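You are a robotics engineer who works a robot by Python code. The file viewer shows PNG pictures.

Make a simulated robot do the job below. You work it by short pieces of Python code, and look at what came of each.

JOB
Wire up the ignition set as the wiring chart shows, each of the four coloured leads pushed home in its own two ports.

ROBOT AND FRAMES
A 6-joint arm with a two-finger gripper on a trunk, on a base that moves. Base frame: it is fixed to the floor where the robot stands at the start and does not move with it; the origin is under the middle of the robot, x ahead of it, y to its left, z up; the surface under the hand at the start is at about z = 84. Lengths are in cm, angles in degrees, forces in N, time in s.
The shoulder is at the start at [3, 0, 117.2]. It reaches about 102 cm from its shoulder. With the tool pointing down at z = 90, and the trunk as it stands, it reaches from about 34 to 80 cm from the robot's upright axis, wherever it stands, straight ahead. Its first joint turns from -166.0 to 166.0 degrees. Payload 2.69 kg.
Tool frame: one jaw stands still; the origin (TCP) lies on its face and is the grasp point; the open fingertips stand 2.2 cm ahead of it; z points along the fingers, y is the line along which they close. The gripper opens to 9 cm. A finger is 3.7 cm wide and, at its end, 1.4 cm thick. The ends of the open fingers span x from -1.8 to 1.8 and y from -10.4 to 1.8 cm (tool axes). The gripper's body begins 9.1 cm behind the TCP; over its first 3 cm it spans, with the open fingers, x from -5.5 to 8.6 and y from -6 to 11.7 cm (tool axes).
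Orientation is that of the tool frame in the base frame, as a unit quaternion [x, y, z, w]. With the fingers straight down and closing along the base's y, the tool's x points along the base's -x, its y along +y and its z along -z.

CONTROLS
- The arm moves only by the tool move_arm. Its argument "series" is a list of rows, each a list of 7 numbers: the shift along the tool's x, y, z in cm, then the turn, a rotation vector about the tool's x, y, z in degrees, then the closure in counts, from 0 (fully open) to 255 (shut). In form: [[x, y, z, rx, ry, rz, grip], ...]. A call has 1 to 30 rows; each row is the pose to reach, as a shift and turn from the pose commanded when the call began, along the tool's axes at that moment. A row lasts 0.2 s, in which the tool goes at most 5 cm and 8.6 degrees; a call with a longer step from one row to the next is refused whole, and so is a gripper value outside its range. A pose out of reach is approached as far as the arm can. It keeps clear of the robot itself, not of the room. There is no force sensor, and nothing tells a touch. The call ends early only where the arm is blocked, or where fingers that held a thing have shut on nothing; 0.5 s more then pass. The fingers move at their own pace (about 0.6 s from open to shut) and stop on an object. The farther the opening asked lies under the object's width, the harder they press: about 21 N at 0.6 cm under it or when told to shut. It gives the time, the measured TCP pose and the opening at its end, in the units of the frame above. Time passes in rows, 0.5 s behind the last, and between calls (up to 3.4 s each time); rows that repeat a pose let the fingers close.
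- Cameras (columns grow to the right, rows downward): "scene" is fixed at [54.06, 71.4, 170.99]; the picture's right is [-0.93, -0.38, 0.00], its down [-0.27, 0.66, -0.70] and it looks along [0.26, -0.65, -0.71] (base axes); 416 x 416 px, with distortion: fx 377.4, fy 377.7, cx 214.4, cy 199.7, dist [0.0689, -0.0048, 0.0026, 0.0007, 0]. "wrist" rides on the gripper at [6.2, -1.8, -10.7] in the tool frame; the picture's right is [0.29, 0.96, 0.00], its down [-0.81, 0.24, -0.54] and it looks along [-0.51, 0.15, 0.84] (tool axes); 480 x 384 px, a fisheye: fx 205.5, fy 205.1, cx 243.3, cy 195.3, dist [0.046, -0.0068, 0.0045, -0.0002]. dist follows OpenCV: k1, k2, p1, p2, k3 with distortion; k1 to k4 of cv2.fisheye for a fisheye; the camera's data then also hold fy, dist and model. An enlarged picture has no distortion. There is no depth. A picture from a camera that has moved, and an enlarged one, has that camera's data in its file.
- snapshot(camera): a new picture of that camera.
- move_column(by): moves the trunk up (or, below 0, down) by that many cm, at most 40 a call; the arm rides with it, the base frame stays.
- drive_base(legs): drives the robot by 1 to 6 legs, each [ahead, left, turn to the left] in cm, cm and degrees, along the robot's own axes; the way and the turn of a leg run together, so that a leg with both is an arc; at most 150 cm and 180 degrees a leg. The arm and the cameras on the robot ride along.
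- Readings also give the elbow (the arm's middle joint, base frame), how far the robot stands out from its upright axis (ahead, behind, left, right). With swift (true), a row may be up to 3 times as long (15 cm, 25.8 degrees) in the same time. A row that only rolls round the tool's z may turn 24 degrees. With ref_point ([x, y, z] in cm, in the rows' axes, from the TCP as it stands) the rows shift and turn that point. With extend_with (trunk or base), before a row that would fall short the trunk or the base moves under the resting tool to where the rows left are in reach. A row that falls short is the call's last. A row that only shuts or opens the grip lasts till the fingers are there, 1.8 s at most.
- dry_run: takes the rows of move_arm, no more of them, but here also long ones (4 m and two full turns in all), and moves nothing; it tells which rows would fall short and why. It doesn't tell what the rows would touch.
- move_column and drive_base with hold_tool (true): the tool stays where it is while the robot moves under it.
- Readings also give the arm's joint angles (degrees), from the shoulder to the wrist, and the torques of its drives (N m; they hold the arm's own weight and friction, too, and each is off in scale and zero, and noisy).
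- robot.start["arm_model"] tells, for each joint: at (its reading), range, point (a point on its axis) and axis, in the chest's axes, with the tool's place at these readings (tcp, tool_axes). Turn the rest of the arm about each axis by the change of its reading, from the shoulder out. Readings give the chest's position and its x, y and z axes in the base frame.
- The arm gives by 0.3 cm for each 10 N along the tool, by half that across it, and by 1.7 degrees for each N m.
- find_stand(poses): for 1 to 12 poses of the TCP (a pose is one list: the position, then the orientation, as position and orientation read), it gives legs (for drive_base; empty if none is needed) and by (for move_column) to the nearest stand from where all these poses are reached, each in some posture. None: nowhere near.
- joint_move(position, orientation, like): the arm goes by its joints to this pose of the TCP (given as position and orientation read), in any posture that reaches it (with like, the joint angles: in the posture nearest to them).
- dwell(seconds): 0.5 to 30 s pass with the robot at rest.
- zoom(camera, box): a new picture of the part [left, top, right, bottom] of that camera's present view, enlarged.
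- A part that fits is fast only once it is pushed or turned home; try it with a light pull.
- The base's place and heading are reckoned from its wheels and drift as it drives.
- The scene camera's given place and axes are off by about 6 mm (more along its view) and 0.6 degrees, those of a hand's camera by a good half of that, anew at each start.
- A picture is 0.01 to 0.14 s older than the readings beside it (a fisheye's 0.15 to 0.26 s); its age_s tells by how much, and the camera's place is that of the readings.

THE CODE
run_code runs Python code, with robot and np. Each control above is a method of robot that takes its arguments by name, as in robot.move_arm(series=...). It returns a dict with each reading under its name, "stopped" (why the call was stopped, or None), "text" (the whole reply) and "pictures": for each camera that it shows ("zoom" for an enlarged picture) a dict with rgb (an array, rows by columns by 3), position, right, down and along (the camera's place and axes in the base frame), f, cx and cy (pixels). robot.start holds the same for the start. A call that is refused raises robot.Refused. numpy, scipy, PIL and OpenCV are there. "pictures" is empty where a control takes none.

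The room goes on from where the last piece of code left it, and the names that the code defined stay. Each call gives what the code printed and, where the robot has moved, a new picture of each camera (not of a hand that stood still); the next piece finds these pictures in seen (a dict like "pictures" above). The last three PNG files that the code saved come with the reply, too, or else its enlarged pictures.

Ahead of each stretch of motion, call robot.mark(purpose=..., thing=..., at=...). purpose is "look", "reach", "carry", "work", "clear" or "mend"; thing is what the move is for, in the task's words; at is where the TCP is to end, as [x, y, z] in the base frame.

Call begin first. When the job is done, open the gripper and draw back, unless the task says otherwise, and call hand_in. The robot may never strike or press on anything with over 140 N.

Request:
begin()

```text
The code runs in /workdir/runs/start0.
clock: 0.0
position: [57.38, 21.52, 124.54]
orientation: [0.0, 1.0, -0.002, -0.001]
opening: 9.03
joint angles: [-21.6, 24.8, 0.0, 77.1, 0.0, 78.0, 21.6]
joint torques: [2.06, -23.15, 1.7, -10.1, 0.34, -0.06, 0.01]
elbow: [22.62, 7.48, 152.21]
trunk travel left (down, up): [-24.1, 29.9]
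robot x, y, heading: [-0.05, -0.01, 0.1]
stands out: [64.2, 27.0, 33.4, 27.0]
chest position: [0.28, 0.06, 117.25]
chest axes: [[1.0, 0.0, -0.0029], [0.0, 1.0, -0.001], [0.0029, 0.001, 1.0]]
at 0 s; pictures: scene, wrist
```

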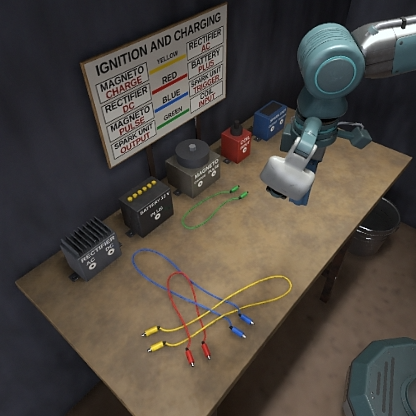

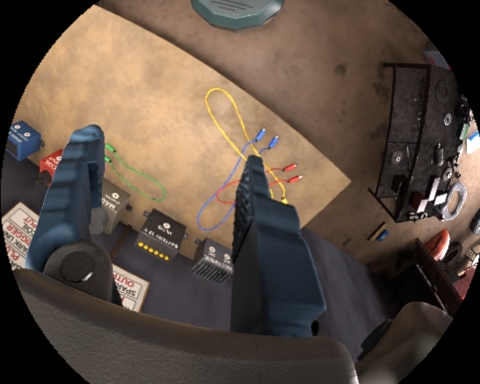

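```python
from PIL import Image
import cv2
print(robot.start.keys())
print(robot.start['arm_model'])
for k,v in robot.start['pictures'].items():
    print(k,{a:b for a,b in v.items() if a!='rgb'})
def Z(cam,box,name=None):
    r=robot.zoom(camera=cam,box=box)
    p=r['pictures']['zoom']
    if name: Image.fromarray(p['rgb']).save(name)
    return p
z1=Z('scene',[75,0,245,170],'a.png')
print({a:b for a,b in z1.items() if a!='rgb'}, z1['rgb'].shape)
z2=Z('scene',[50,160,190,300],'b.png')
z3=Z('scene',[160,90,300,230],'c.png')
```

```text
dict_keys(['stopped', 'text', 'clock', 'position', 'orientation', 'opening', 'joint angles', 'joint torques', 'elbow', 'trunk travel left (down, up)', 'robot x, y, heading', 'stands out', 'chest position', 'chest axes', 'pictures', 'arm_model'])
{'at': [-21.6, 24.8, 0.0, 77.13, -0.05, 77.98, 21.62], 'range': [[-164.0, 164.0], [-84.0, 118.0], [0.0, 0.0], [2.0, 147.0], [-164.0, 164.0], [-115.0, 115.0], [-172.0, 172.0]], 'point': [[2.71, -0.1, -17.24], [2.66, -0.12, 0.08], [7.37, 1.75, 11.14], [21.7, 7.43, 35.3], [33.36, 12.05, 36.73], [56.53, 21.23, 31.55], [56.57, 21.23, 24.55]], 'axis': [[0.0029, 0.001, -1.0], [-0.3682, 0.9297, -0.0002], [0.0, 0.0, 0.0], [-0.3682, 0.9297, -0.0002], [0.9103, 0.3605, -0.2036], [-0.3684, 0.9297, -0.0009], [0.0048, 0.0009, -1.0]], 'slides': [False, False, False, False, False, False, False], 'tcp': [56.65, 21.25, 7.75], 'tool_axes': [[-1.0, 0.0, -0.0048], [0.0, 1.0, 0.0009], [0.0048, 0.0009, -1.0]]}
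scene {'position': array([ 54.06,  71.4 , 170.99]), 'right': array([-0.9267, -0.3757,  0.    ]), 'down': array([-0.2682,  0.6617, -0.7001]), 'along': array([ 0.263 , -0.6489, -0.714 ]), 'f': 377.4, 'cx': 214.4, 'cy': 199.7, 'fy': 377.7, 'dist': array([ 0.0689, -0.0048,  0.0026,  0.0007,  0.    ]), 'model': 'radial', 'age_s': 0.065}
wrist {'position': array([ 51.14,  19.62, 135.12]), 'right': array([-2.882e-01,  9.576e-01,  3.000e-04]), 'down': array([0.8091, 0.2433, 0.535 ]), 'along': array([ 0.5122,  0.1544, -0.8448]), 'f': 205.5, 'cx': 243.3, 'cy': 195.3, 'fy': 205.1, 'dist': array([ 0.046 , -0.0068,  0.0045, -0.0002]), 'model': 'fisheye', 'age_s': 0.255}
{'position': array([ 54.06,  71.4 , 170.99]), 'right': array([-0.9267, -0.3757,  0.    ]), 'down': array([-0.2682,  0.6617, -0.7001]), 'along': array([ 0.263 , -0.6489, -0.714 ]), 'f': 930.1, 'cx': 340.5, 'cy': 486.7, 'age_s': 0.065} (416, 416, 3)
at 0 s; pictures: a.png, b.png, c.png
```

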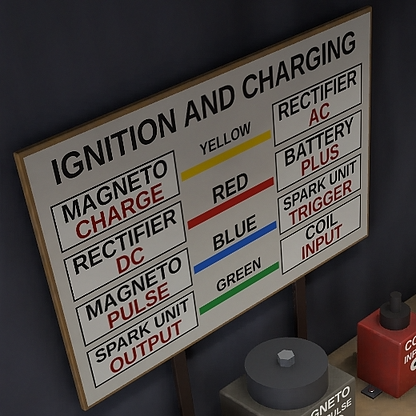

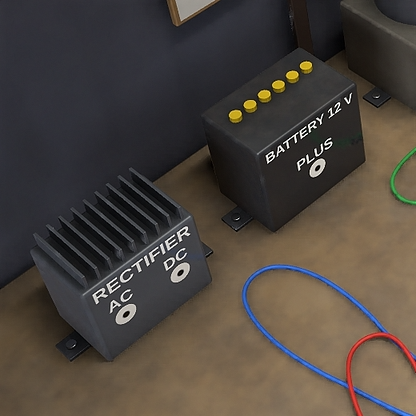

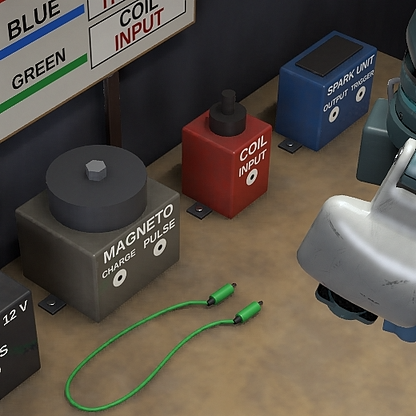

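```python
def up(p,name,s=2):
    Image.fromarray(p['rgb']).resize((p['rgb'].shape[1]*s,p['rgb'].shape[0]*s),Image.LANCZOS).save(name)
z4=Z('scene',[120,230,300,410]);up(z4,'a.png')
z5=Z('scene',[135,305,215,385]);up(z5,'b.png')
z6=Z('scene',[190,285,260,355]);up(z6,'c.png')
```

```text
at 0 s; pictures: a.png, b.png, c.png
```

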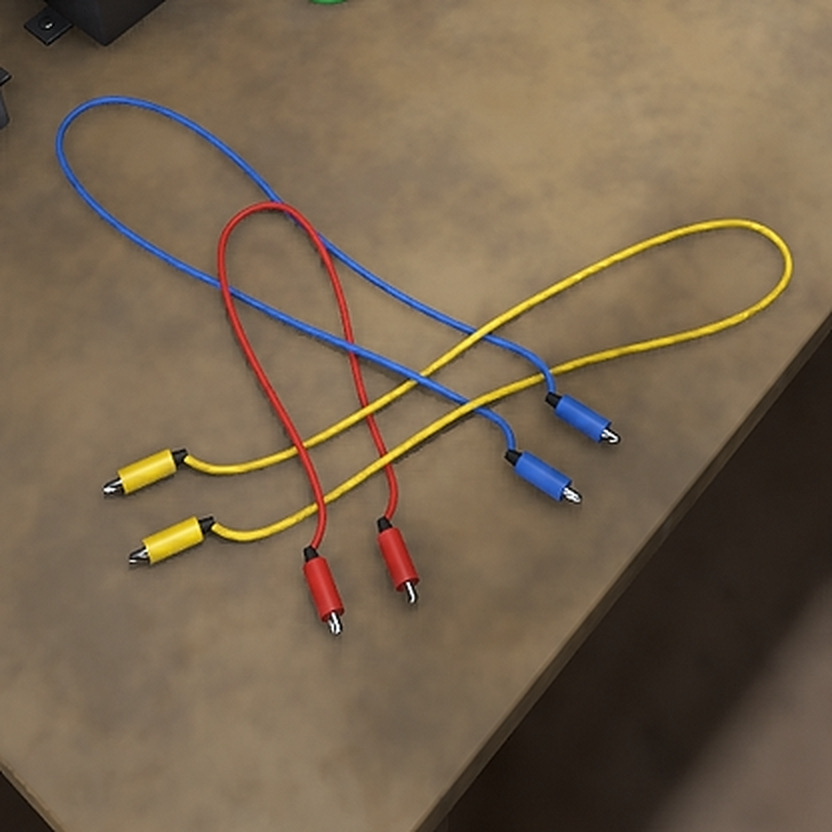

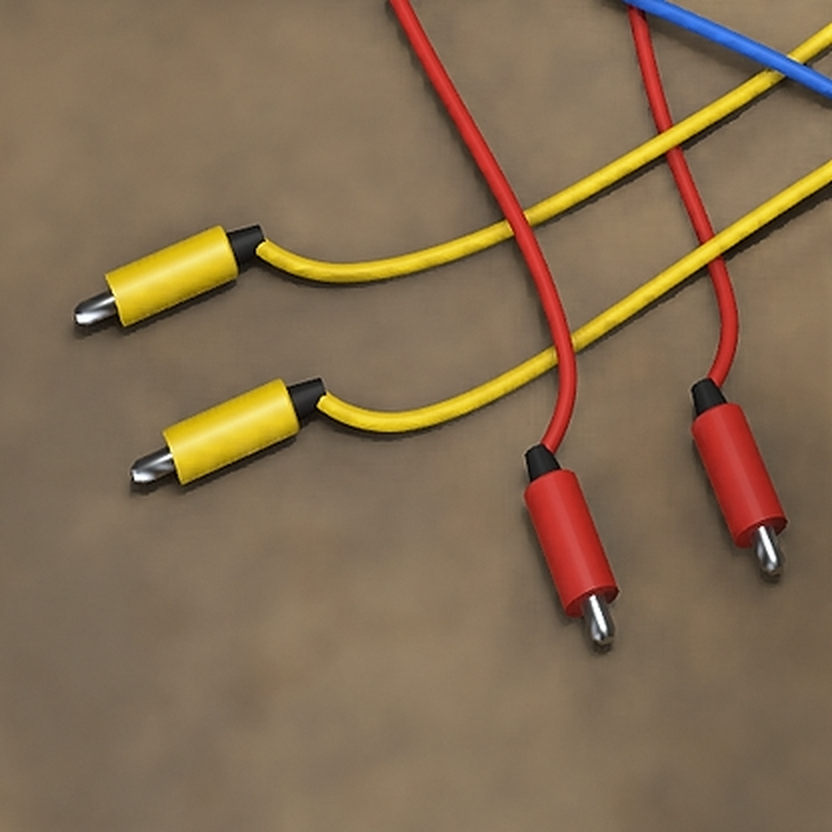

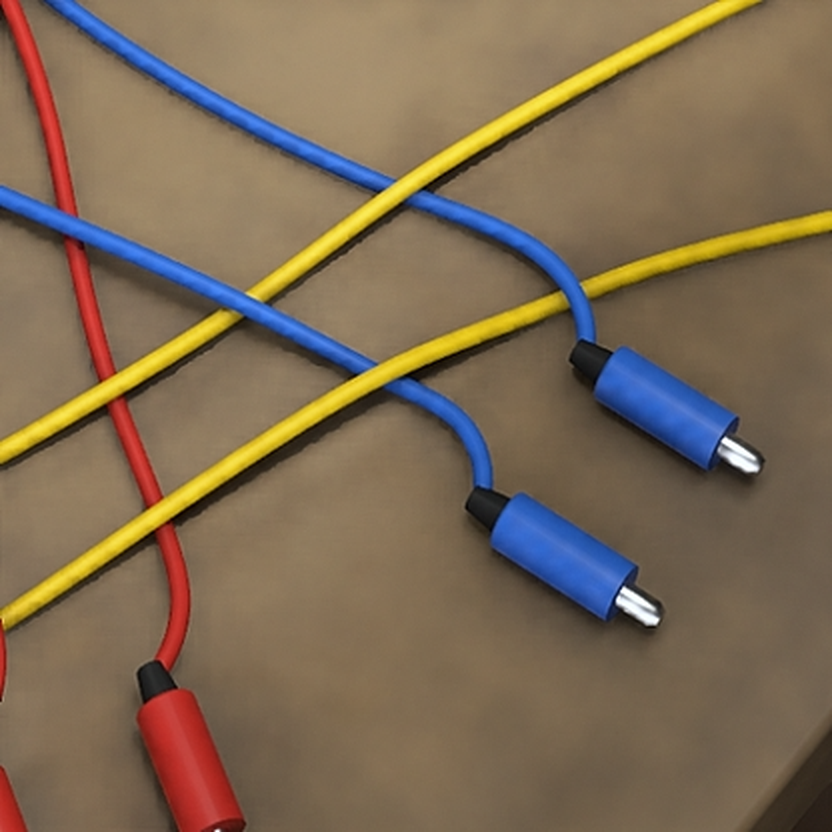

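```python
from scipy.spatial.transform import Rotation as Rot, Slerp
from scipy.optimize import least_squares
def camR(p): return np.array([p['right'],p['down'],p['along']],float)
def proj(p,P):
    P=np.atleast_2d(np.array(P,float))
    c=(P-p['position'])@camR(p).T
    f=p['f'];fy=p.get('fy',f)
    m=p.get('model')
    if m=='fisheye':
        r=np.hypot(c[:,0],c[:,1]);th=np.arctan2(r,c[:,2]);k=p['dist']
        td=th*(1+k[0]*th**2+k[1]*th**4+k[2]*th**6+k[3]*th**8)
        x=c[:,0]/np.maximum(r,1e-9)*td;y=c[:,1]/np.maximum(r,1e-9)*td
    else:
        x=c[:,0]/c[:,2];y=c[:,1]/c[:,2]
        if m=='radial':
            k1,k2,p1,p2,k3=p['dist'];r2=x*x+y*y;s=1+k1*r2+k2*r2**2+k3*r2**3
            x,y=x*s+2*p1*x*y+p2*(r2+2*x*x),y*s+p1*(r2+2*y*y)+2*p2*x*y
    return np.stack([f*x+p['cx'],fy*y+p['cy']],1)
def ray(p,uv):
    f=p['f'];fy=p.get('fy',f);m=p.get('model')
    x=(uv[0]-p['cx'])/f;y=(uv[1]-p['cy'])/fy
    if m=='fisheye':
        td=np.hypot(x,y);th=td;k=p['dist']
        for i in range(30): th=td/(1+k[0]*th**2+k[1]*th**4+k[2]*th**6+k[3]*th**8)
        d=np.array([x/td*np.sin(th),y/td*np.sin(th),np.cos(th)])
    elif m=='radial':
        q=cv2.undistortPoints(np.array([[uv]],float),np.array([[f,0,p['cx']],[0,fy,p['cy']],[0,0,1]]),np.array(p['dist'],float))[0,0]
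        d=np.array([q[0],q[1],1])
    else: d=np.array([x,y,1])
    d=d@camR(p);return d/np.linalg.norm(d)
def onz(p,uv,z):
    d=ray(p,uv);o=np.array(p['position']);return o+d*(z-o[2])/d[2]
def tri(obs):
    A=np.zeros((3,3));b=np.zeros(3)
    for p,uv in obs:
        d=ray(p,uv);M=np.eye(3)-np.outer(d,d);A+=M;b+=M@p['position']
    X=np.linalg.solve(A,b)
    res=[np.linalg.norm(np.cross(X-p['position'],ray(p,uv))) for p,uv in obs]
    return X,np.round(res,2)
def top(p,x0,x1,y0,y1,z=84,s=10,name=None,grid=10):
    # picture: up = +x, left = +y
    xs=np.arange(x1,x0,-1/s);ys=np.arange(y1,y0,-1/s)
    X,Y=np.meshgrid(xs,ys,indexing='ij')
    uv=proj(p,np.stack([X.ravel(),Y.ravel(),np.full(X.size,z)],1)).reshape(X.shape+(2,)).astype(np.float32)
    im=cv2.remap(np.ascontiguousarray(p['rgb']),uv[...,0],uv[...,1],cv2.INTER_CUBIC)
    if grid:
        for x in np.arange(np.ceil(x0/grid)*grid,x1,grid):
            r=int((x1-x)*s);cv2.line(im,(0,r),(im.shape[1],r),(200,200,200),1);cv2.putText(im,'x%g'%x,(2,r-2),0,0.45,(255,255,255),1)
        for y in np.arange(np.ceil(y0/grid)*grid,y1,grid):
            c=int((y1-y)*s);cv2.line(im,(c,0),(c,im.shape[0]),(200,200,200),1);cv2.putText(im,'y%g'%y,(c+2,12),0,0.45,(255,255,255),1)
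    if name: Image.fromarray(im).save(name)
    return im
S0=robot.start['pictures']['scene'];W0=robot.start['pictures']['wrist']
top(S0,20,130,-70,70,s=7,name='a.png');top(W0,20,130,-70,70,s=7,name='b.png')
up(W0,'c.png')
```

```text
at 0 s; pictures: a.png, b.png, c.png
```

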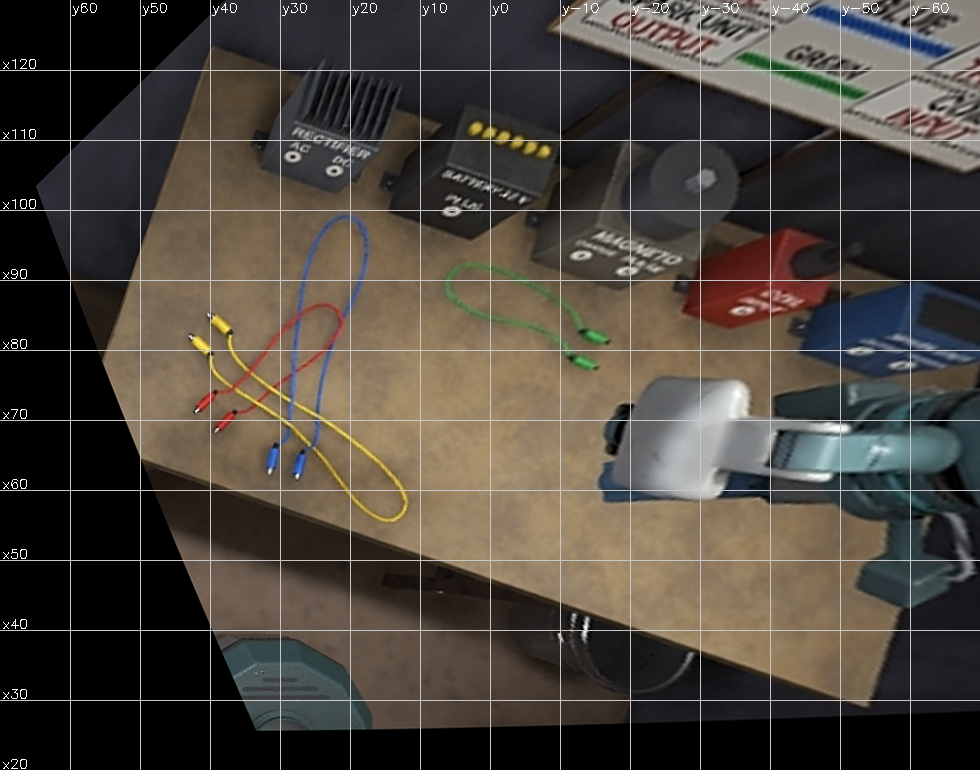

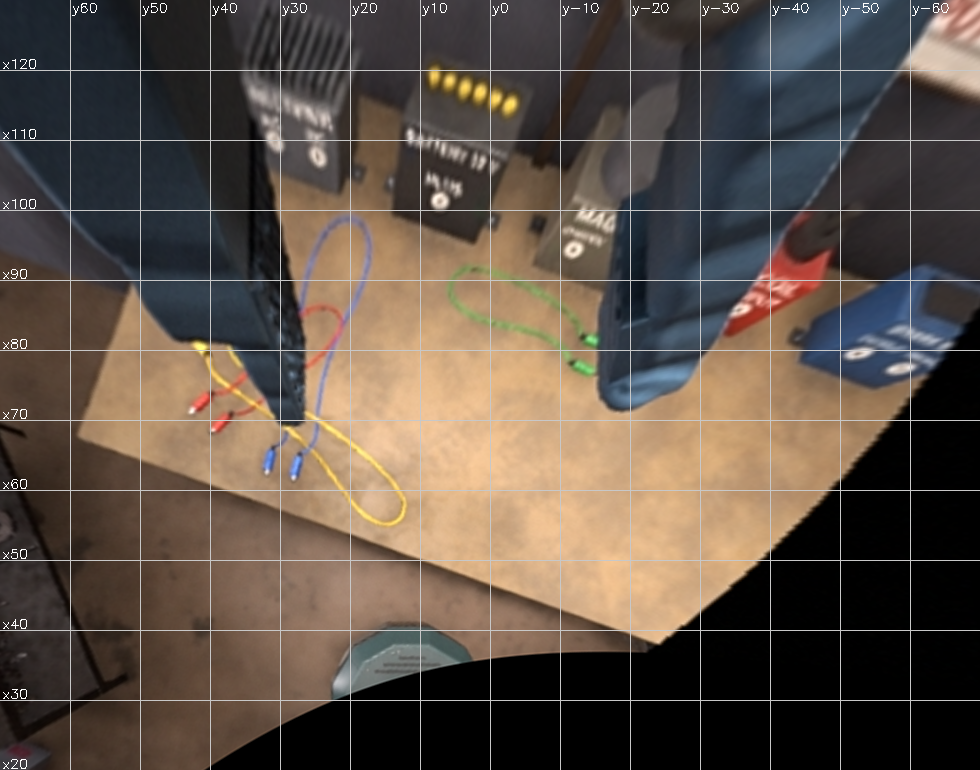

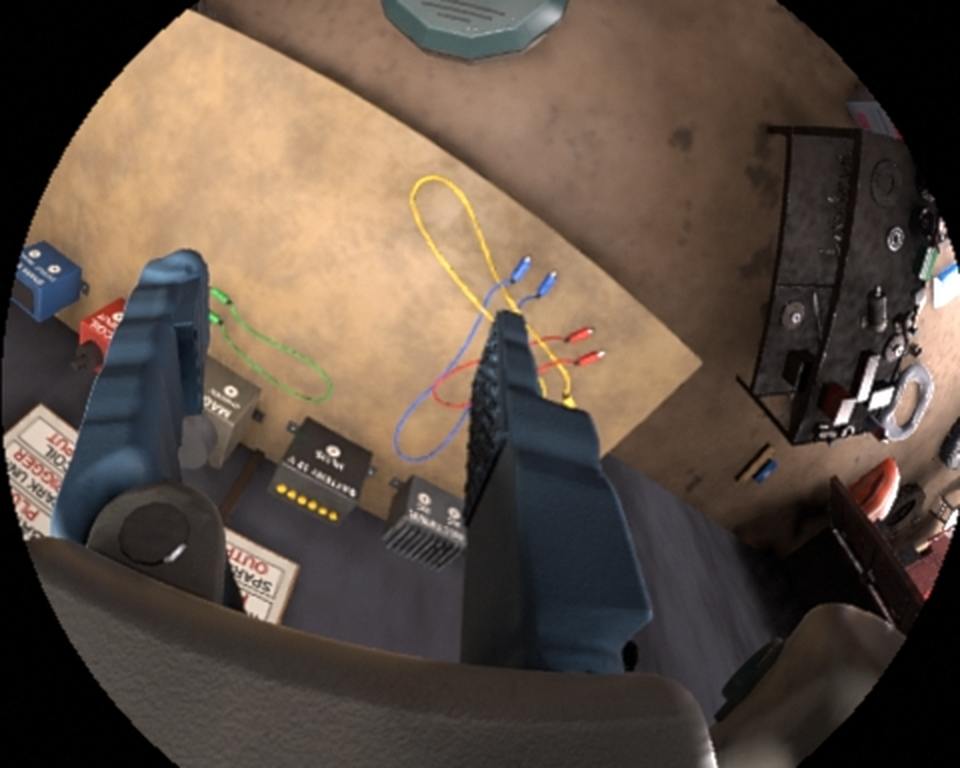

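```python
w1=Z('wrist',[200,110,320,230]);up(w1,'a.png')
print({a:b for a,b in w1.items() if a!='rgb'}, w1['rgb'].shape)
w2=Z('wrist',[10,110,170,290]);up(w2,'b.png')
z7=Z('scene',[250,100,380,230]);up(z7,'c.png')
```

```text
{'position': array([ 51.14,  19.62, 135.12]), 'right': array([-2.882e-01,  9.576e-01,  3.000e-04]), 'down': array([0.8091, 0.2433, 0.535 ]), 'along': array([ 0.5122,  0.1544, -0.8448]), 'f': 755.3, 'cx': 169.5, 'cy': 345.6, 'age_s': 0.255} (480, 480, 3)
at 0 s; pictures: a.png, b.png, c.png
```

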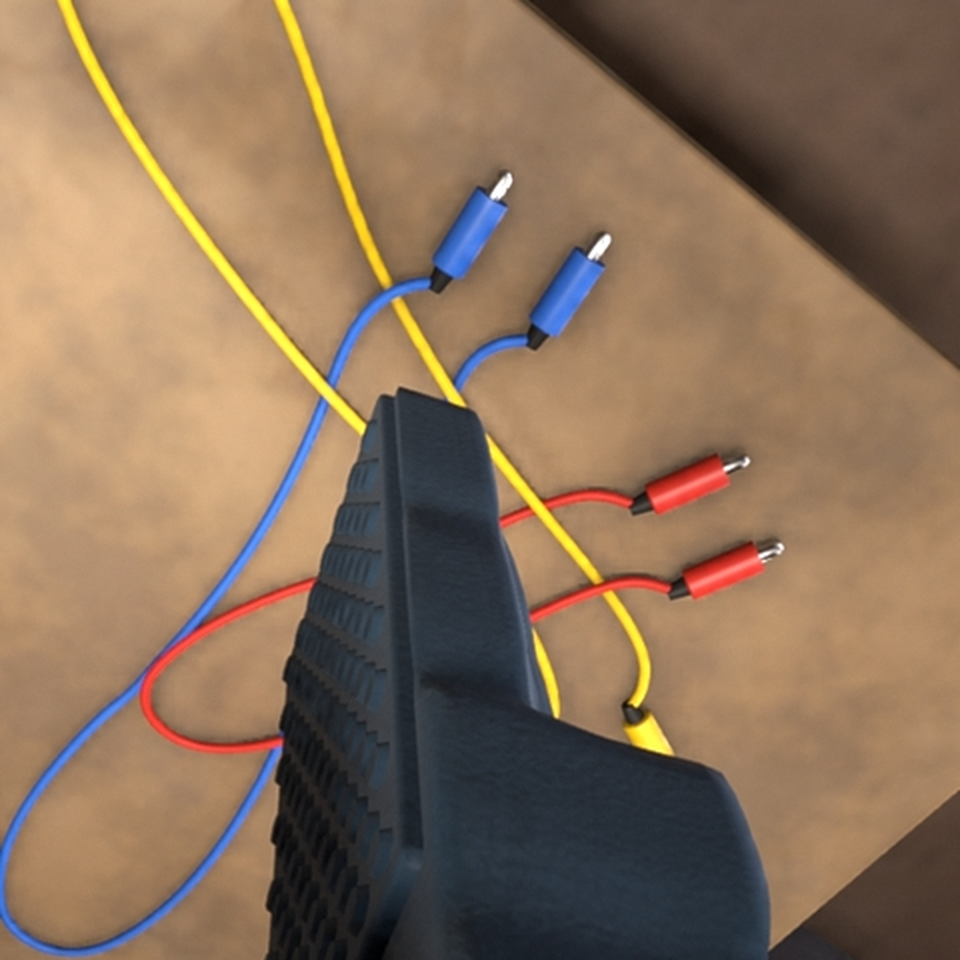

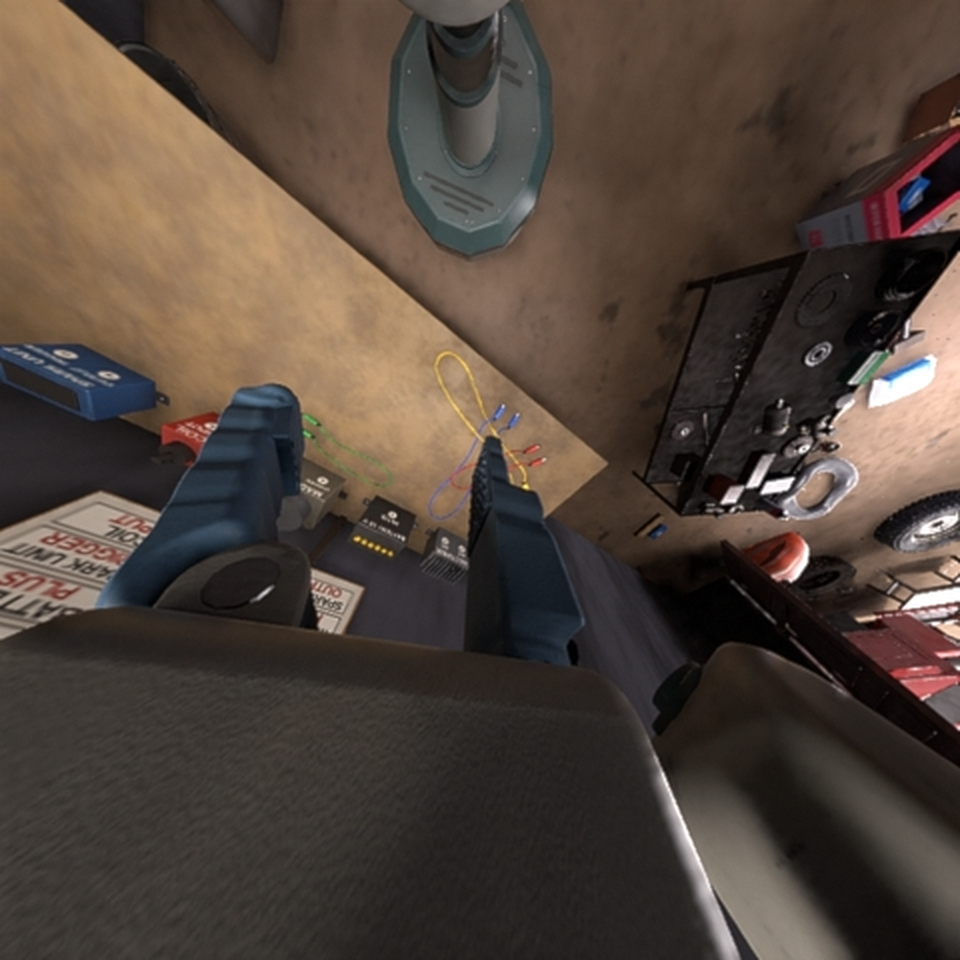

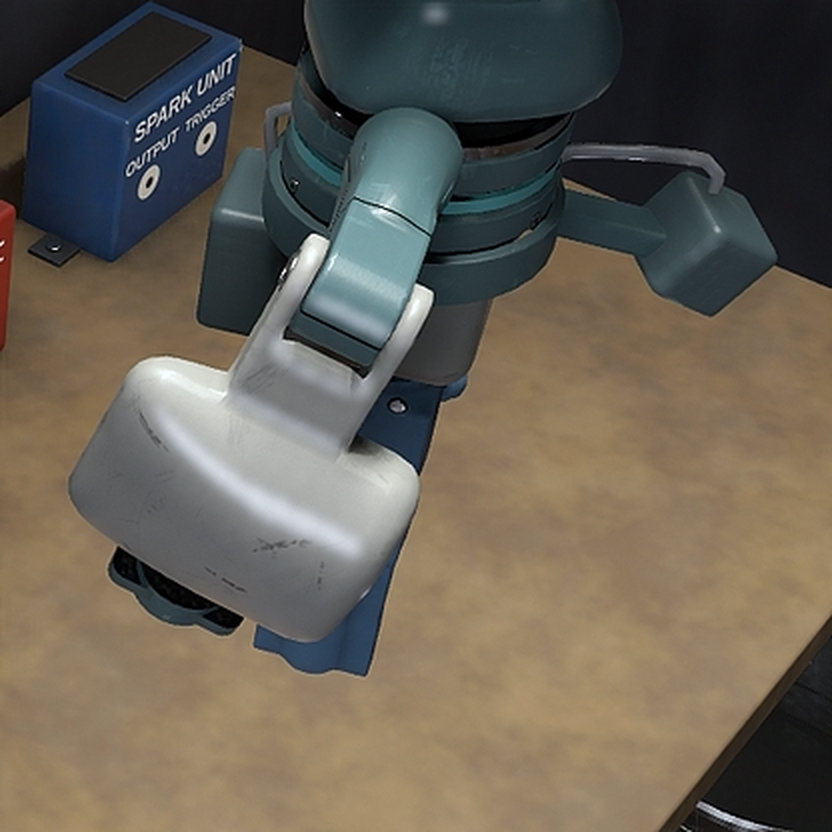

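```python
state={'r':robot.start}
def pose():
    r=state['r'];return np.array(r['position'],float),Rot.from_quat(r['orientation'])
def ZC(cam,uv,size=None):
    if size is None: size=70 if cam=='scene' else 80
    W,H=(416,416) if cam=='scene' else (480,384)
    l=int(np.clip(round(uv[0]-size/2),0,W-size));t=int(np.clip(round(uv[1]-size/2),0,H-size))
    return Z(cam,[l,t,l+size,t+size])
def mosaic(ps,name,cols=2,s=1):
    ims=[p['rgb'] if isinstance(p,dict) else p for p in ps]
    h=max(i.shape[0] for i in ims);w=max(i.shape[1] for i in ims)
    rows=(len(ims)+cols-1)//cols
    M=np.zeros((rows*h,cols*w,3),np.uint8)
    for k,i in enumerate(ims):
        M[(k//cols)*h:(k//cols)*h+i.shape[0],(k%cols)*w:(k%cols)*w+i.shape[1]]=i
    im=Image.fromarray(M)
    if s!=1: im=im.resize((int(M.shape[1]*s),int(M.shape[0]*s)),Image.LANCZOS)
    im.save(name)
sp=[ZC('scene',c) for c in [(98,255),(153,208),(205,180),(240,148),(272,122),(238,192)]]
mosaic(sp,'a.png',cols=3)
wp=[ZC('wrist',c) for c in [(215,250),(165,228),(115,185),(267,138),(292,175),(110,152)]]
mosaic(wp,'b.png',cols=3)
for p in sp+wp: print(p['f'],p['cx'],p['cy'],p['rgb'].shape)
r=robot.snapshot(camera='wrist');print(r.keys()); print(r['text'])
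```

```text
2259.5 898.2 -119.5 (416, 416, 3)
2249.0 572.5 158.7 (416, 416, 3)
2243.7 263.8 324.8 (416, 416, 3)
2246.3 55.8 514.9 (416, 416, 3)
2254.2 -134.3 669.8 (416, 416, 3)
2246.3 67.5 253.9 (416, 416, 3)
1094.6 407.3 -78.6 (480, 480, 3)
1007.4 669.7 53.2 (480, 480, 3)
809.0 847.3 293.0 (480, 480, 3)
1094.6 99.1 572.8 (480, 480, 3)
1127.1 -48.4 362.4 (480, 480, 3)
725.7 830.5 445.9 (480, 480, 3)
dict_keys(['stopped', 'text', 'taken', 'pictures'])
taken
at 0 s; pictures: a.png, b.png
```

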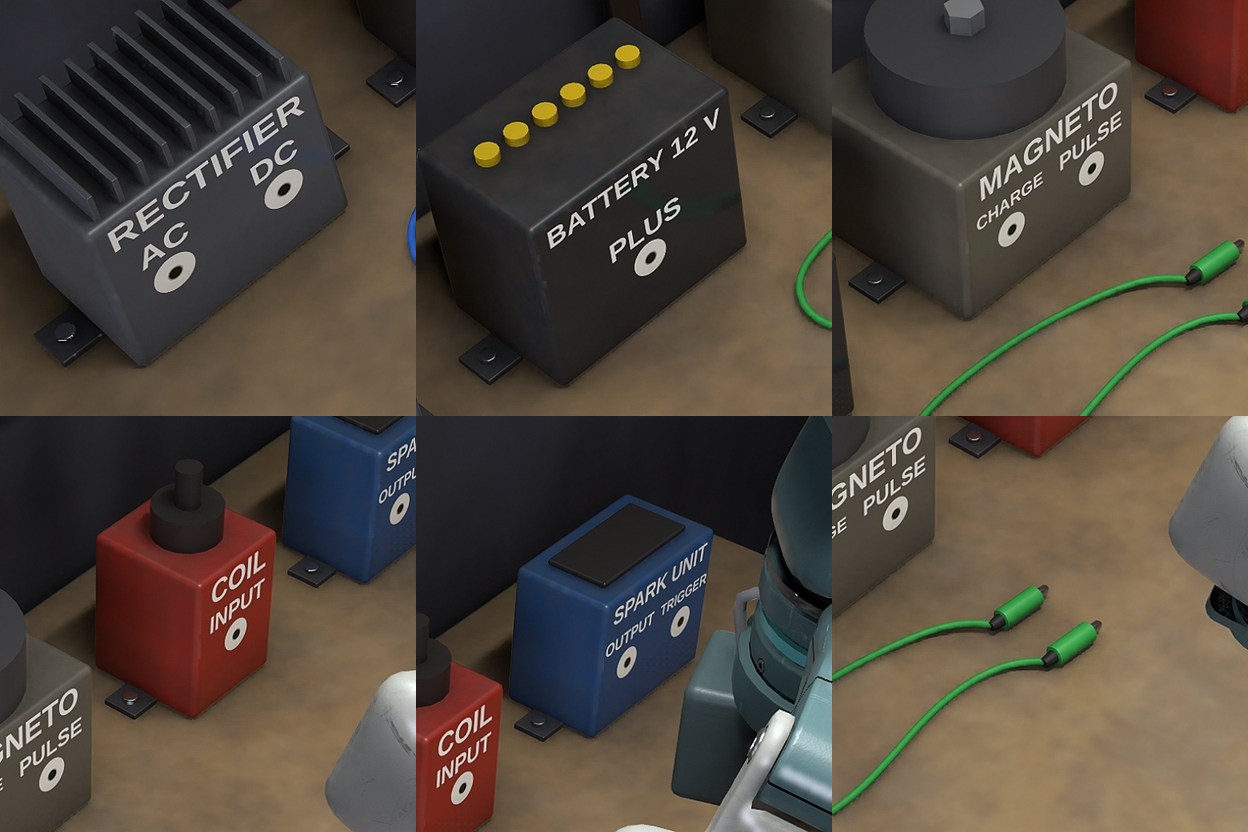

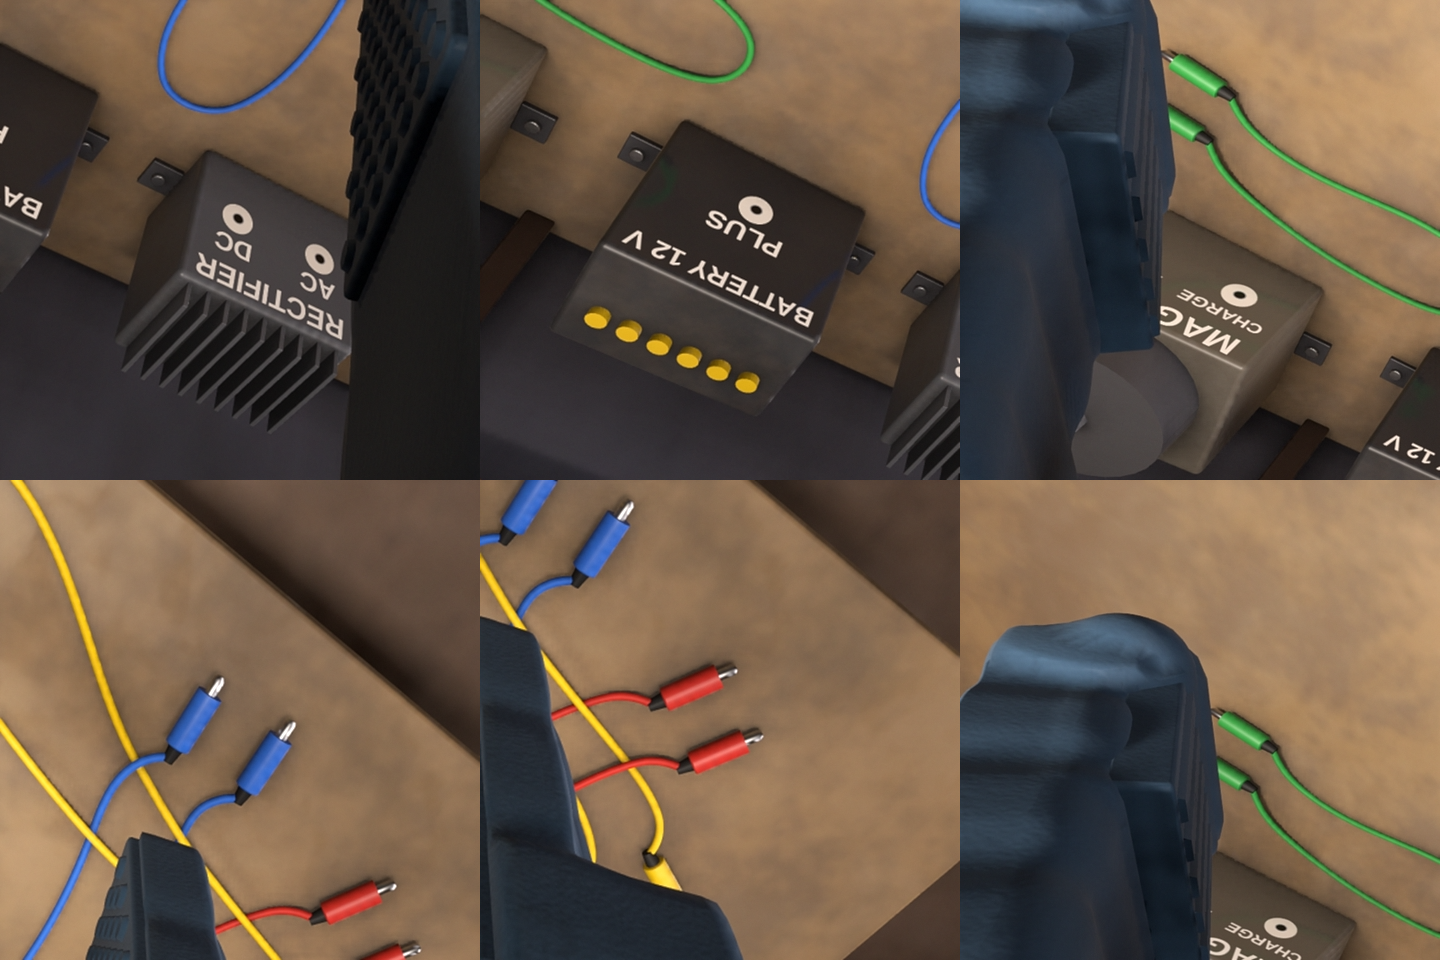

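```python
from scipy import ndimage as ndi
def ring(p,uv,full=False):
    g=p['rgb'].astype(float).min(2)
    u,v=int(round(uv[0])),int(round(uv[1]))
    # local radius guess
    best=None
    hi=np.percentile(g[max(0,v-25):v+25,max(0,u-25):u+25],95)
    m=g>hi*0.62
    mf=ndi.binary_fill_holes(m);L,n=ndi.label(mf)
    k=L[v,u]
    if k==0:
        d,idx=ndi.distance_transform_edt(L==0,return_indices=True);k=L[idx[0][v,u],idx[1][v,u]]
    c=max(cv2.findContours((L==k).astype(np.uint8),cv2.RETR_EXTERNAL,cv2.CHAIN_APPROX_NONE)[0],key=len)
    e=cv2.fitEllipse(c)
    gs=ndi.gaussian_filter(g,0.8)
    for it in range(3):
        (cx,cy),(a,b),ang=e;t=np.linspace(0,2*np.pi,90,endpoint=False);A=np.radians(ang)
        R=np.array([[np.cos(A),-np.sin(A)],[np.sin(A),np.cos(A)]])
        P=(R@np.array([a/2*np.cos(t),b/2*np.sin(t)])).T+[cx,cy]
        N=(R@np.array([np.cos(t)/a,np.sin(t)/b])).T;N/=np.linalg.norm(N,axis=1)[:,None]
        s=np.linspace(-2.5,2.5,51)
        Q=P[:,None]+N[:,None]*s[None,:,None]
        val=ndi.map_coordinates(gs,[Q[...,1],Q[...,0]],order=3,mode='nearest')
        gr=-np.gradient(val,axis=1);j=gr.argmax(1)
        ok=(abs(s[j]-np.median(s[j]))<1.2)&(gr.max(1)>0.5*np.median(gr.max(1)))
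        pts=(P+N*s[j][:,None])[ok]
        e=cv2.fitEllipse(pts.astype(np.float32))
    return (e,pts) if full else np.array(e[0])
Sobs={'AC':(sp[0],(175,272)),'DC':(sp[0],(284,189)),'PLUS':(sp[1],(650-416,257)),'CHARGE':(sp[2],(1011-832,229)),'PULSE':(sp[2],(1091-832,168)),'INPUT':(sp[3],(235,634-416)),'OUTPUT':(sp[4],(626-416,662-416)),'TRIGGER':(sp[4],(680-416,621-416))}
Sobs={k:(p,ring(p,uv)) for k,(p,uv) in Sobs.items()}
Wobs={'AC':(wp[0],(319,259)),'DC':(wp[0],(238,218)),'PLUS':(wp[1],(755-480,210)),'CHARGE':(wp[2],(1239-960,295))}
Wobs={k:(p,ring(p,uv)) for k,(p,uv) in Wobs.items()}
Wobs['OUTPUT']=(w2,np.array([110,376])/2);Wobs['TRIGGER']=(w2,np.array([65,353.5])/2)
for k in Wobs:
    X,res=tri([Sobs[k],Wobs[k]]);e,_=ring(Sobs[k][0],Sobs[k][1],True)
    print(k,Sobs[k][1].round(1),Wobs[k][1].round(1),X.round(2),res,'dia',max(e[1])/Sobs[k][0]['f']*((X-S0['position'])@S0['along']))
def cmask(p,col):
    a=p['rgb'].astype(float);r,g,b=a[...,0],a[...,1],a[...,2];s=r+g+b+15
    if col=='green': return (g-np.maximum(r,b))/s-0.06
    if col=='blue': return (b-r)/s-0.19
    if col=='red': return (r-np.maximum(g,b))/s-0.26
    if col=='yellow': return (np.minimum(r,g)-b)/s-0.22
def blobs(p,col,rad):
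    m=(cmask(p,col)>0).astype(np.uint8)
    m=ndi.binary_fill_holes(m).astype(np.uint8) if False else m
    m=cv2.morphologyEx(m,cv2.MORPH_CLOSE,np.ones((5,5),np.uint8))
    m=cv2.morphologyEx(m,cv2.MORPH_OPEN,cv2.getStructuringElement(cv2.MORPH_ELLIPSE,(rad,rad)))
    n,L,st,c=cv2.connectedComponentsWithStats(m)
    return [(c[i].round(1),st[i,4]) for i in range(1,n)]
print(blobs(z6,'blue',17),blobs(wp[3],'blue',15))
print(blobs(z5,'red',17),blobs(wp[4],'red',15))
print(blobs(sp[5],'green',13),blobs(wp[2],'green',13))
print(blobs(z5,'yellow',17))
```

```text
AC [174.3 271.8] [319.  258.9] [105.18  30.2   88.12] [0.17 0.17] dia 2.244295132442699
DC [283.2 188.6] [237.2 218.7] [103.26  24.5   88.02] [0.14 0.14] dia 2.1869713798873045
PLUS [233.8 257. ] [275.3 209.9] [97.87  8.28 87.64] [0.06 0.06] dia 2.1251941484813046
CHARGE [179.1 228.9] [278.7 295. ] [92.02 -9.93 87.04] [0.03 0.03] dia 2.1258651996309323
OUTPUT [210.3 245.7] [ 55. 188.] [ 79.5  -51.58  84.69] [0.09 0.09] dia 2.25648753883729
TRIGGER [263.6 205. ] [ 32.5 176.8] [ 77.96 -60.2   82.99] [0.02 0.02] dia 2.305781742088585
[(array([330.7, 202.3]), np.int32(2065)), (array([279.5, 276.6]), np.int32(2233))] [(array([192. , 241.8]), np.int32(1593)), (array([261.9, 284.7]), np.int32(1501))]
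[(array([367.5, 234.1]), np.int32(1783)), (array([283.6, 267.5]), np.int32(1799))] [(array([210.1, 207.9]), np.int32(1458)), (array([236.9, 272.2]), np.int32(1350))]
[(array([188.8, 189. ]), np.int32(1026)), (array([241.9, 225.1]), np.int32(1050))] [(array([236.2,  74.3]), np.int32(1101)), (array([223.2, 125. ]), np.int32(631))]
[(array([ 86. , 137.8]), np.int32(1851)), (array([115.8, 215.3]), np.int32(1960))]
at 0 s; pictures: none, as the robot has not moved
```

```python
pl={'b2':[(z6,(330.7,202.3)),(wp[3],(192,241.8))],'b1':[(z6,(279.5,276.6)),(wp[3],(261.9,284.7))],
'r2':[(z5,(367.5,234.1)),(wp[4],(210.1,207.9))],'r1':[(z5,(283.6,267.5)),(wp[4],(236.9,272.2))],
'g2':[(sp[5],(241.9,225.1)),(wp[2],(236.2,74.3))]}
for k,o in pl.items(): print(k,*tri(o))
def trace(p,pts,z=84.3,sc=2):
    P=np.array([onz(p,np.array(q)/sc,z) for q in pts]);return P,np.linalg.norm(np.diff(P,axis=0),axis=1).sum()
red,Lr=trace(z4,[(310,550),(322,520),(315,480),(298,445),(265,385),(235,325),(222,270),(228,230),(250,210),(275,205),(305,222),(328,260),(345,320),(358,380),(378,440),(393,485),(387,518)])
blue,Lb=trace(z4,[(512,452),(508,428),(480,408),(420,378),(350,348),(280,318),(222,287),(150,250),(90,202),(62,155),(70,118),(110,100),(160,108),(220,142),(275,200),(330,250),(400,295),(480,335),(530,352),(549,375),(552,396)])
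yel,Ly=trace(z4,[(186,459),(220,470),(265,463),(310,443),(370,410),(420,377),(480,335),(560,287),(640,246),(720,223),(765,230),(788,265),(775,298),(730,322),(650,344),(550,372),(480,402),(390,457),(320,504),(275,528),(240,537),(213,526)])
gr,Lg=trace(z3,[(208,301),(185,303),(150,316),(110,340),(80,368),(67,392),(75,405),(100,409),(130,396),(160,368),(185,340),(210,326),(235,321)],sc=1)
print(Lr,Lb,Ly,Lg)
# plug dims from yellow
for q in [(75,318),(113,301),(229,252),(262,240),(105,275),(122,327)]: print(onz(z5,np.array(q)/2,84.8).round(2))
# table corners
for q in [(14,282),(404,168)]: print(onz(S0,q,84))
print(onz(W0,(351,181),84),onz(S0,(160,415),84),onz(S0,(222,415),84))
for n,p,a,b in [('rect',sp[0],(143,368),(347,209)),('bat',sp[1],(563-416,386),(747-416,245)),('mag',sp[2],(969-832,321),(1131-832,194)),('coil',sp[3],(192,719-416),(267,661-416)),('spark',sp[4],(591-416,739-416),(696-416,657-416))]:
    A,B=onz(p,a,84),onz(p,b,84);d=A-B;print(n,A.round(2),B.round(2),np.degrees(np.arctan2(-d[0],d[1])).round(1),np.linalg.norm(d).round(1))
```

```text
b2 [63.44295961 27.70663523 84.76865603] [0.14 0.14]
b1 [64.34394995 31.49315896 84.78570378] [0.11 0.11]
r2 [69.57305559 38.24397827 84.8977353 ] [0.09 0.09]
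r1 [72.40271415 40.96142108 84.90031177] [0.07 0.07]
g2 [ 78.09204554 -13.78190384  83.30203672] [0.2 0.2]
44.23261846365925 72.52913928185744 74.8181240835152 45.016204085509656
[84.87 40.62 84.8 ]
[84.27 39.94 84.8 ]
[82.38 37.92 84.8 ]
[81.82 37.37 84.8 ]
[84.74 39.47 84.8 ]
[83.78 40.41 84.8 ]
[123.41652187  39.84600732  84.        ]
[ 31.21573507 -46.5790643   84.        ]
[67.67303685 59.02695323 84.        ] [73.35321826 53.37946969 84.        ] [61.61751821 48.6675971  84.        ]
rect [105.84  33.13  84.  ] [102.05  22.24  84.  ] -19.1 11.5
bat [99.64 14.76 84.  ] [95.42  2.93 84.  ] -19.7 12.6
mag [92.6  -5.34 84.  ] [ 88.19 -18.2   84.  ] -18.9 13.6
coil [ 85.22 -27.15  84.  ] [ 82.8  -34.08  84.  ] -19.3 7.3
spark [ 79.47 -43.71  84.  ] [ 75.58 -54.98  84.  ] -19.0 11.9
at 0 s; pictures: none, as the robot has not moved
```

```python
def overlay(p,segs,name=None,s=2,col=(0,255,0)):
    im=np.array(Image.fromarray(p['rgb']).resize((p['rgb'].shape[1]*s,p['rgb'].shape[0]*s),Image.LANCZOS))
    for P in segs:
        uv=(proj(p,P)+0.5)*s-0.5
        if len(uv)==1: cv2.drawMarker(im,tuple(int(round(x)) for x in uv[0]),col,cv2.MARKER_CROSS,10,1)
        else: cv2.polylines(im,[(uv*16).astype(np.int32)],False,col,1,cv2.LINE_AA,4)
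    if name: Image.fromarray(im).save(name)
    return im
def T2B(P,ps=None):
    t,R=ps or pose();return R.apply(np.array(P,float))+t
def B2T(P,ps=None):
    t,R=ps or pose();return R.inv().apply(np.array(P,float)-t)
def fing(op):
    S=[]
    for y in (0,-op): S.append([[1.85,y,-7],[1.85,y,2.2],[-1.85,y,2.2],[-1.85,y,-7]]);S.append([[1.85,y,0],[-1.85,y,0]])
    S.append([[1.85,0,2.2],[1.85,1.4,2.2],[-1.85,1.4,2.2],[-1.85,0,2.2]])
    S.append([[1.85,-op,2.2],[1.85,-op-1.4,2.2],[-1.85,-op-1.4,2.2],[-1.85,-op,2.2]])
    return [T2B(s) for s in S]
def bright(p,g=0.6):
    q=dict(p);q['rgb']=(255*(p['rgb']/255.)**g).astype(np.uint8);return q
a=ZC('scene',(292,185));overlay(bright(a),fing(9.03),'a.png')
b=Z('wrist',[195,130,335,270]);overlay(bright(b),fing(9.03),'b.png')
c=Z('wrist',[45,115,145,215]);overlay(bright(c),fing(9.03),'c.png')
```

```text
at 0 s; pictures: a.png, b.png, c.png
```

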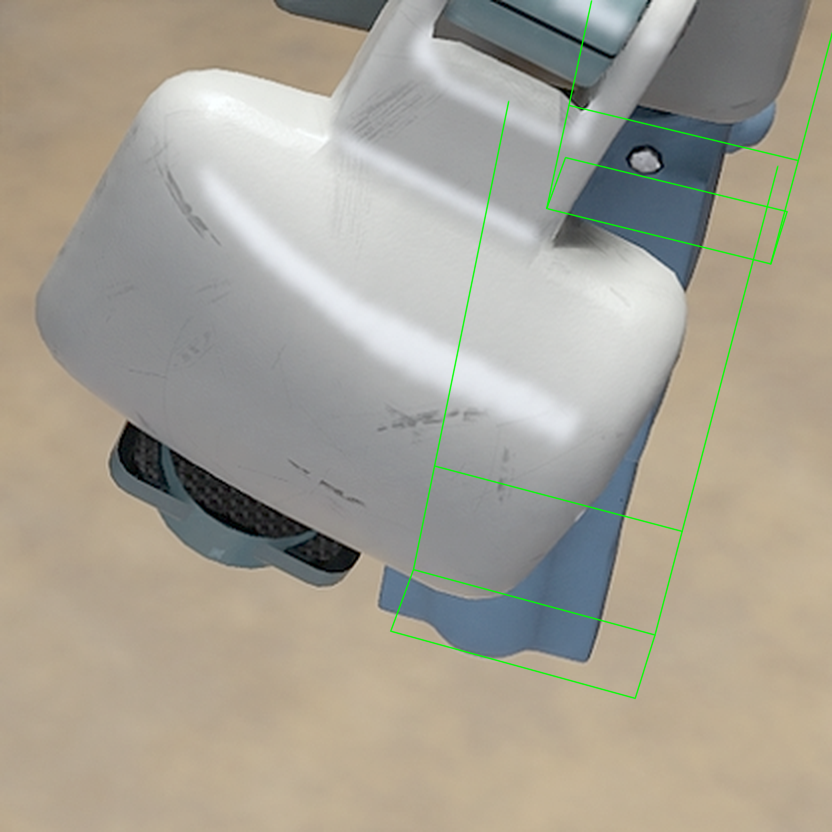

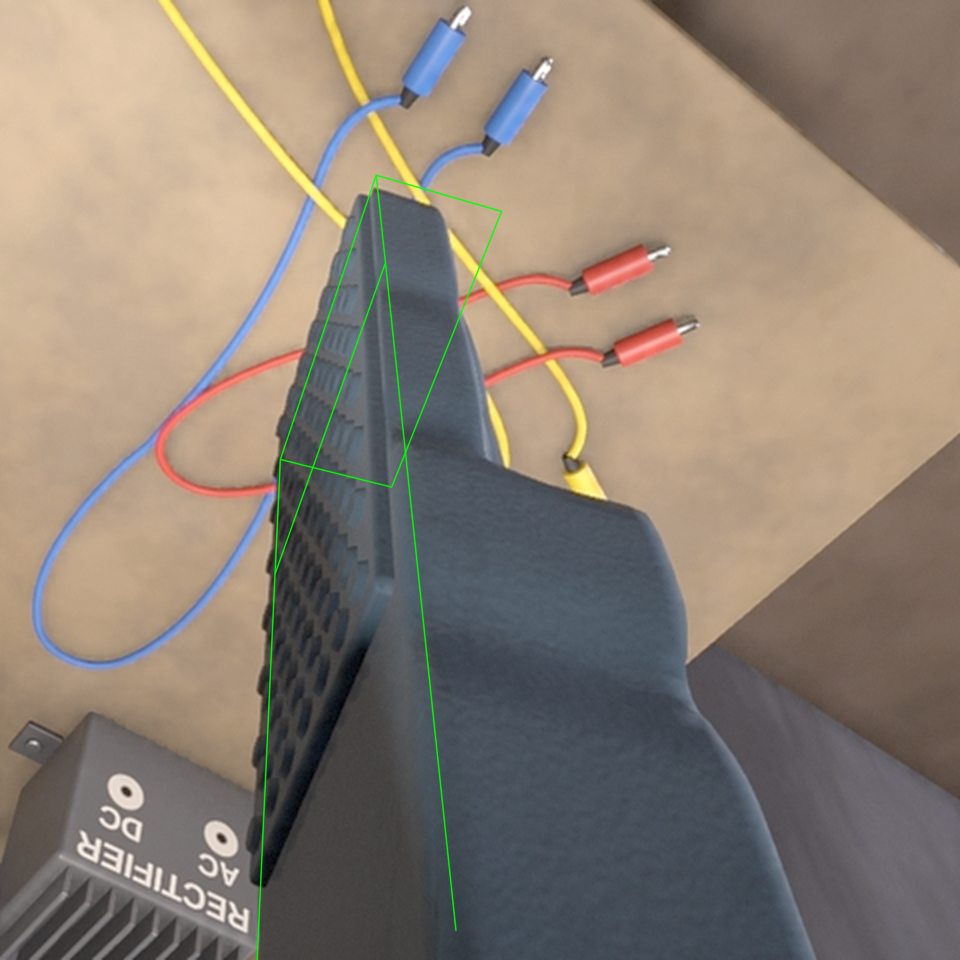

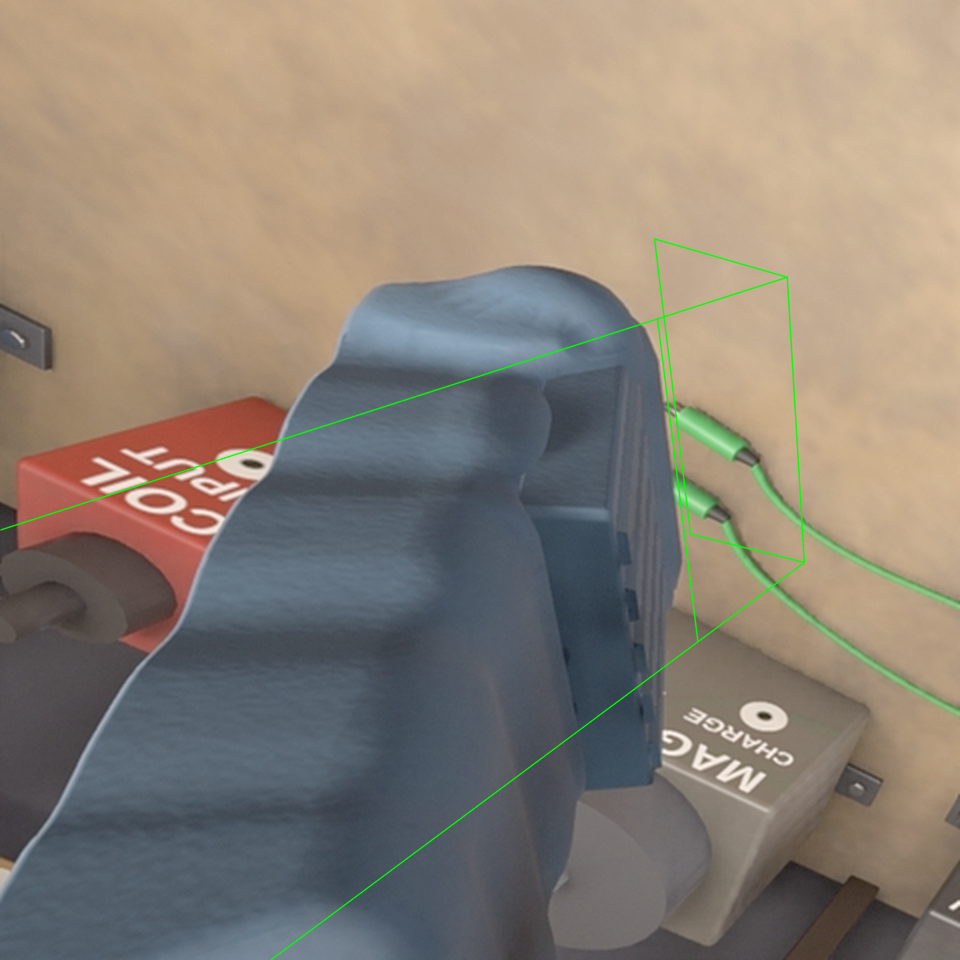

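```python
TH=-19.2
def uv2xy(u,v,z=None):
    c,s=np.cos(np.radians(TH)),np.sin(np.radians(TH));r=[c*u-s*v,s*u+c*v]
    return np.array(r if z is None else r+[z])
def xy2uv(P):
    P=np.array(P,float);c,s=np.cos(np.radians(TH)),np.sin(np.radians(TH));Q=P.copy();Q[...,0]=c*P[...,0]+s*P[...,1];Q[...,1]=-s*P[...,0]+c*P[...,1];return Q
def circ(c,r,z): t=np.linspace(0,2*np.pi,40);return np.stack([c[0]+r*np.cos(t),c[1]+r*np.sin(t),np.full(40,z)],1)
w=Z('wrist',[0,0,480,384]);print(w['f'],w['cx'],w['cy'],w['rgb'].shape,w2['f'])
overlay(w2,[circ((0,0),27,0),circ((0,0),27,20),circ((0,0),10,60),circ((0,0),10,80)],'a.png')
a=Z('scene',[200,180,416,416]);overlay(bright(a),[circ((0,0),27,20),circ(uv2xy(26,18),27,20),circ(uv2xy(26,18),27,0)],'b.png')
def Rdown(h): return Rot.from_euler('z',h,degrees=True)*Rot.from_quat([0,1,0,0])
P0={k:onz(p,uv,88.0) for k,(p,uv) in Sobs.items()}
for k,X in P0.items(): print(k,X.round(2),xy2uv(X).round(2))
n=uv2xy(1,0,0)
poses=[list(P0[k]-2.0*n+[0,0,1.6])+list(Rdown(TH).as_quat()) for k in ('AC','TRIGGER')]+[[63.4,27.7,86.3]+list(Rdown(170).as_quat()),[72.4,41,86.3]+list(Rdown(135).as_quat())]
print(robot.find_stand(poses=[[float(x) for x in p] for p in poses])['text'])
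```

```text
111.9 239.8 239.8 (480, 480, 3) 111.9
AC [105.08  30.27  88.  ] [89.28 63.14 88.  ]
DC [103.13  24.61  88.  ] [89.31 57.15 88.  ]
PLUS [97.62  8.61 88.  ] [89.36 40.23 88.  ]
CHARGE [91.6  -9.04 88.  ] [89.48 21.59 88.  ]
PULSE [ 89.47 -15.25  88.  ] [89.51 15.02 88.  ]
INPUT [ 84.05 -30.99  88.  ] [89.56 -1.63 88.  ]
OUTPUT [ 78.55 -47.01  88.  ] [ 89.64 -18.56  88.  ]
TRIGGER [ 76.6  -52.68  88.  ] [ 89.66 -24.56  88.  ]
legs: [[37.5, 0.0, 0.0]]
by: 20.0
at 0 s; pictures: scene, wrist, a.png, b.png
```

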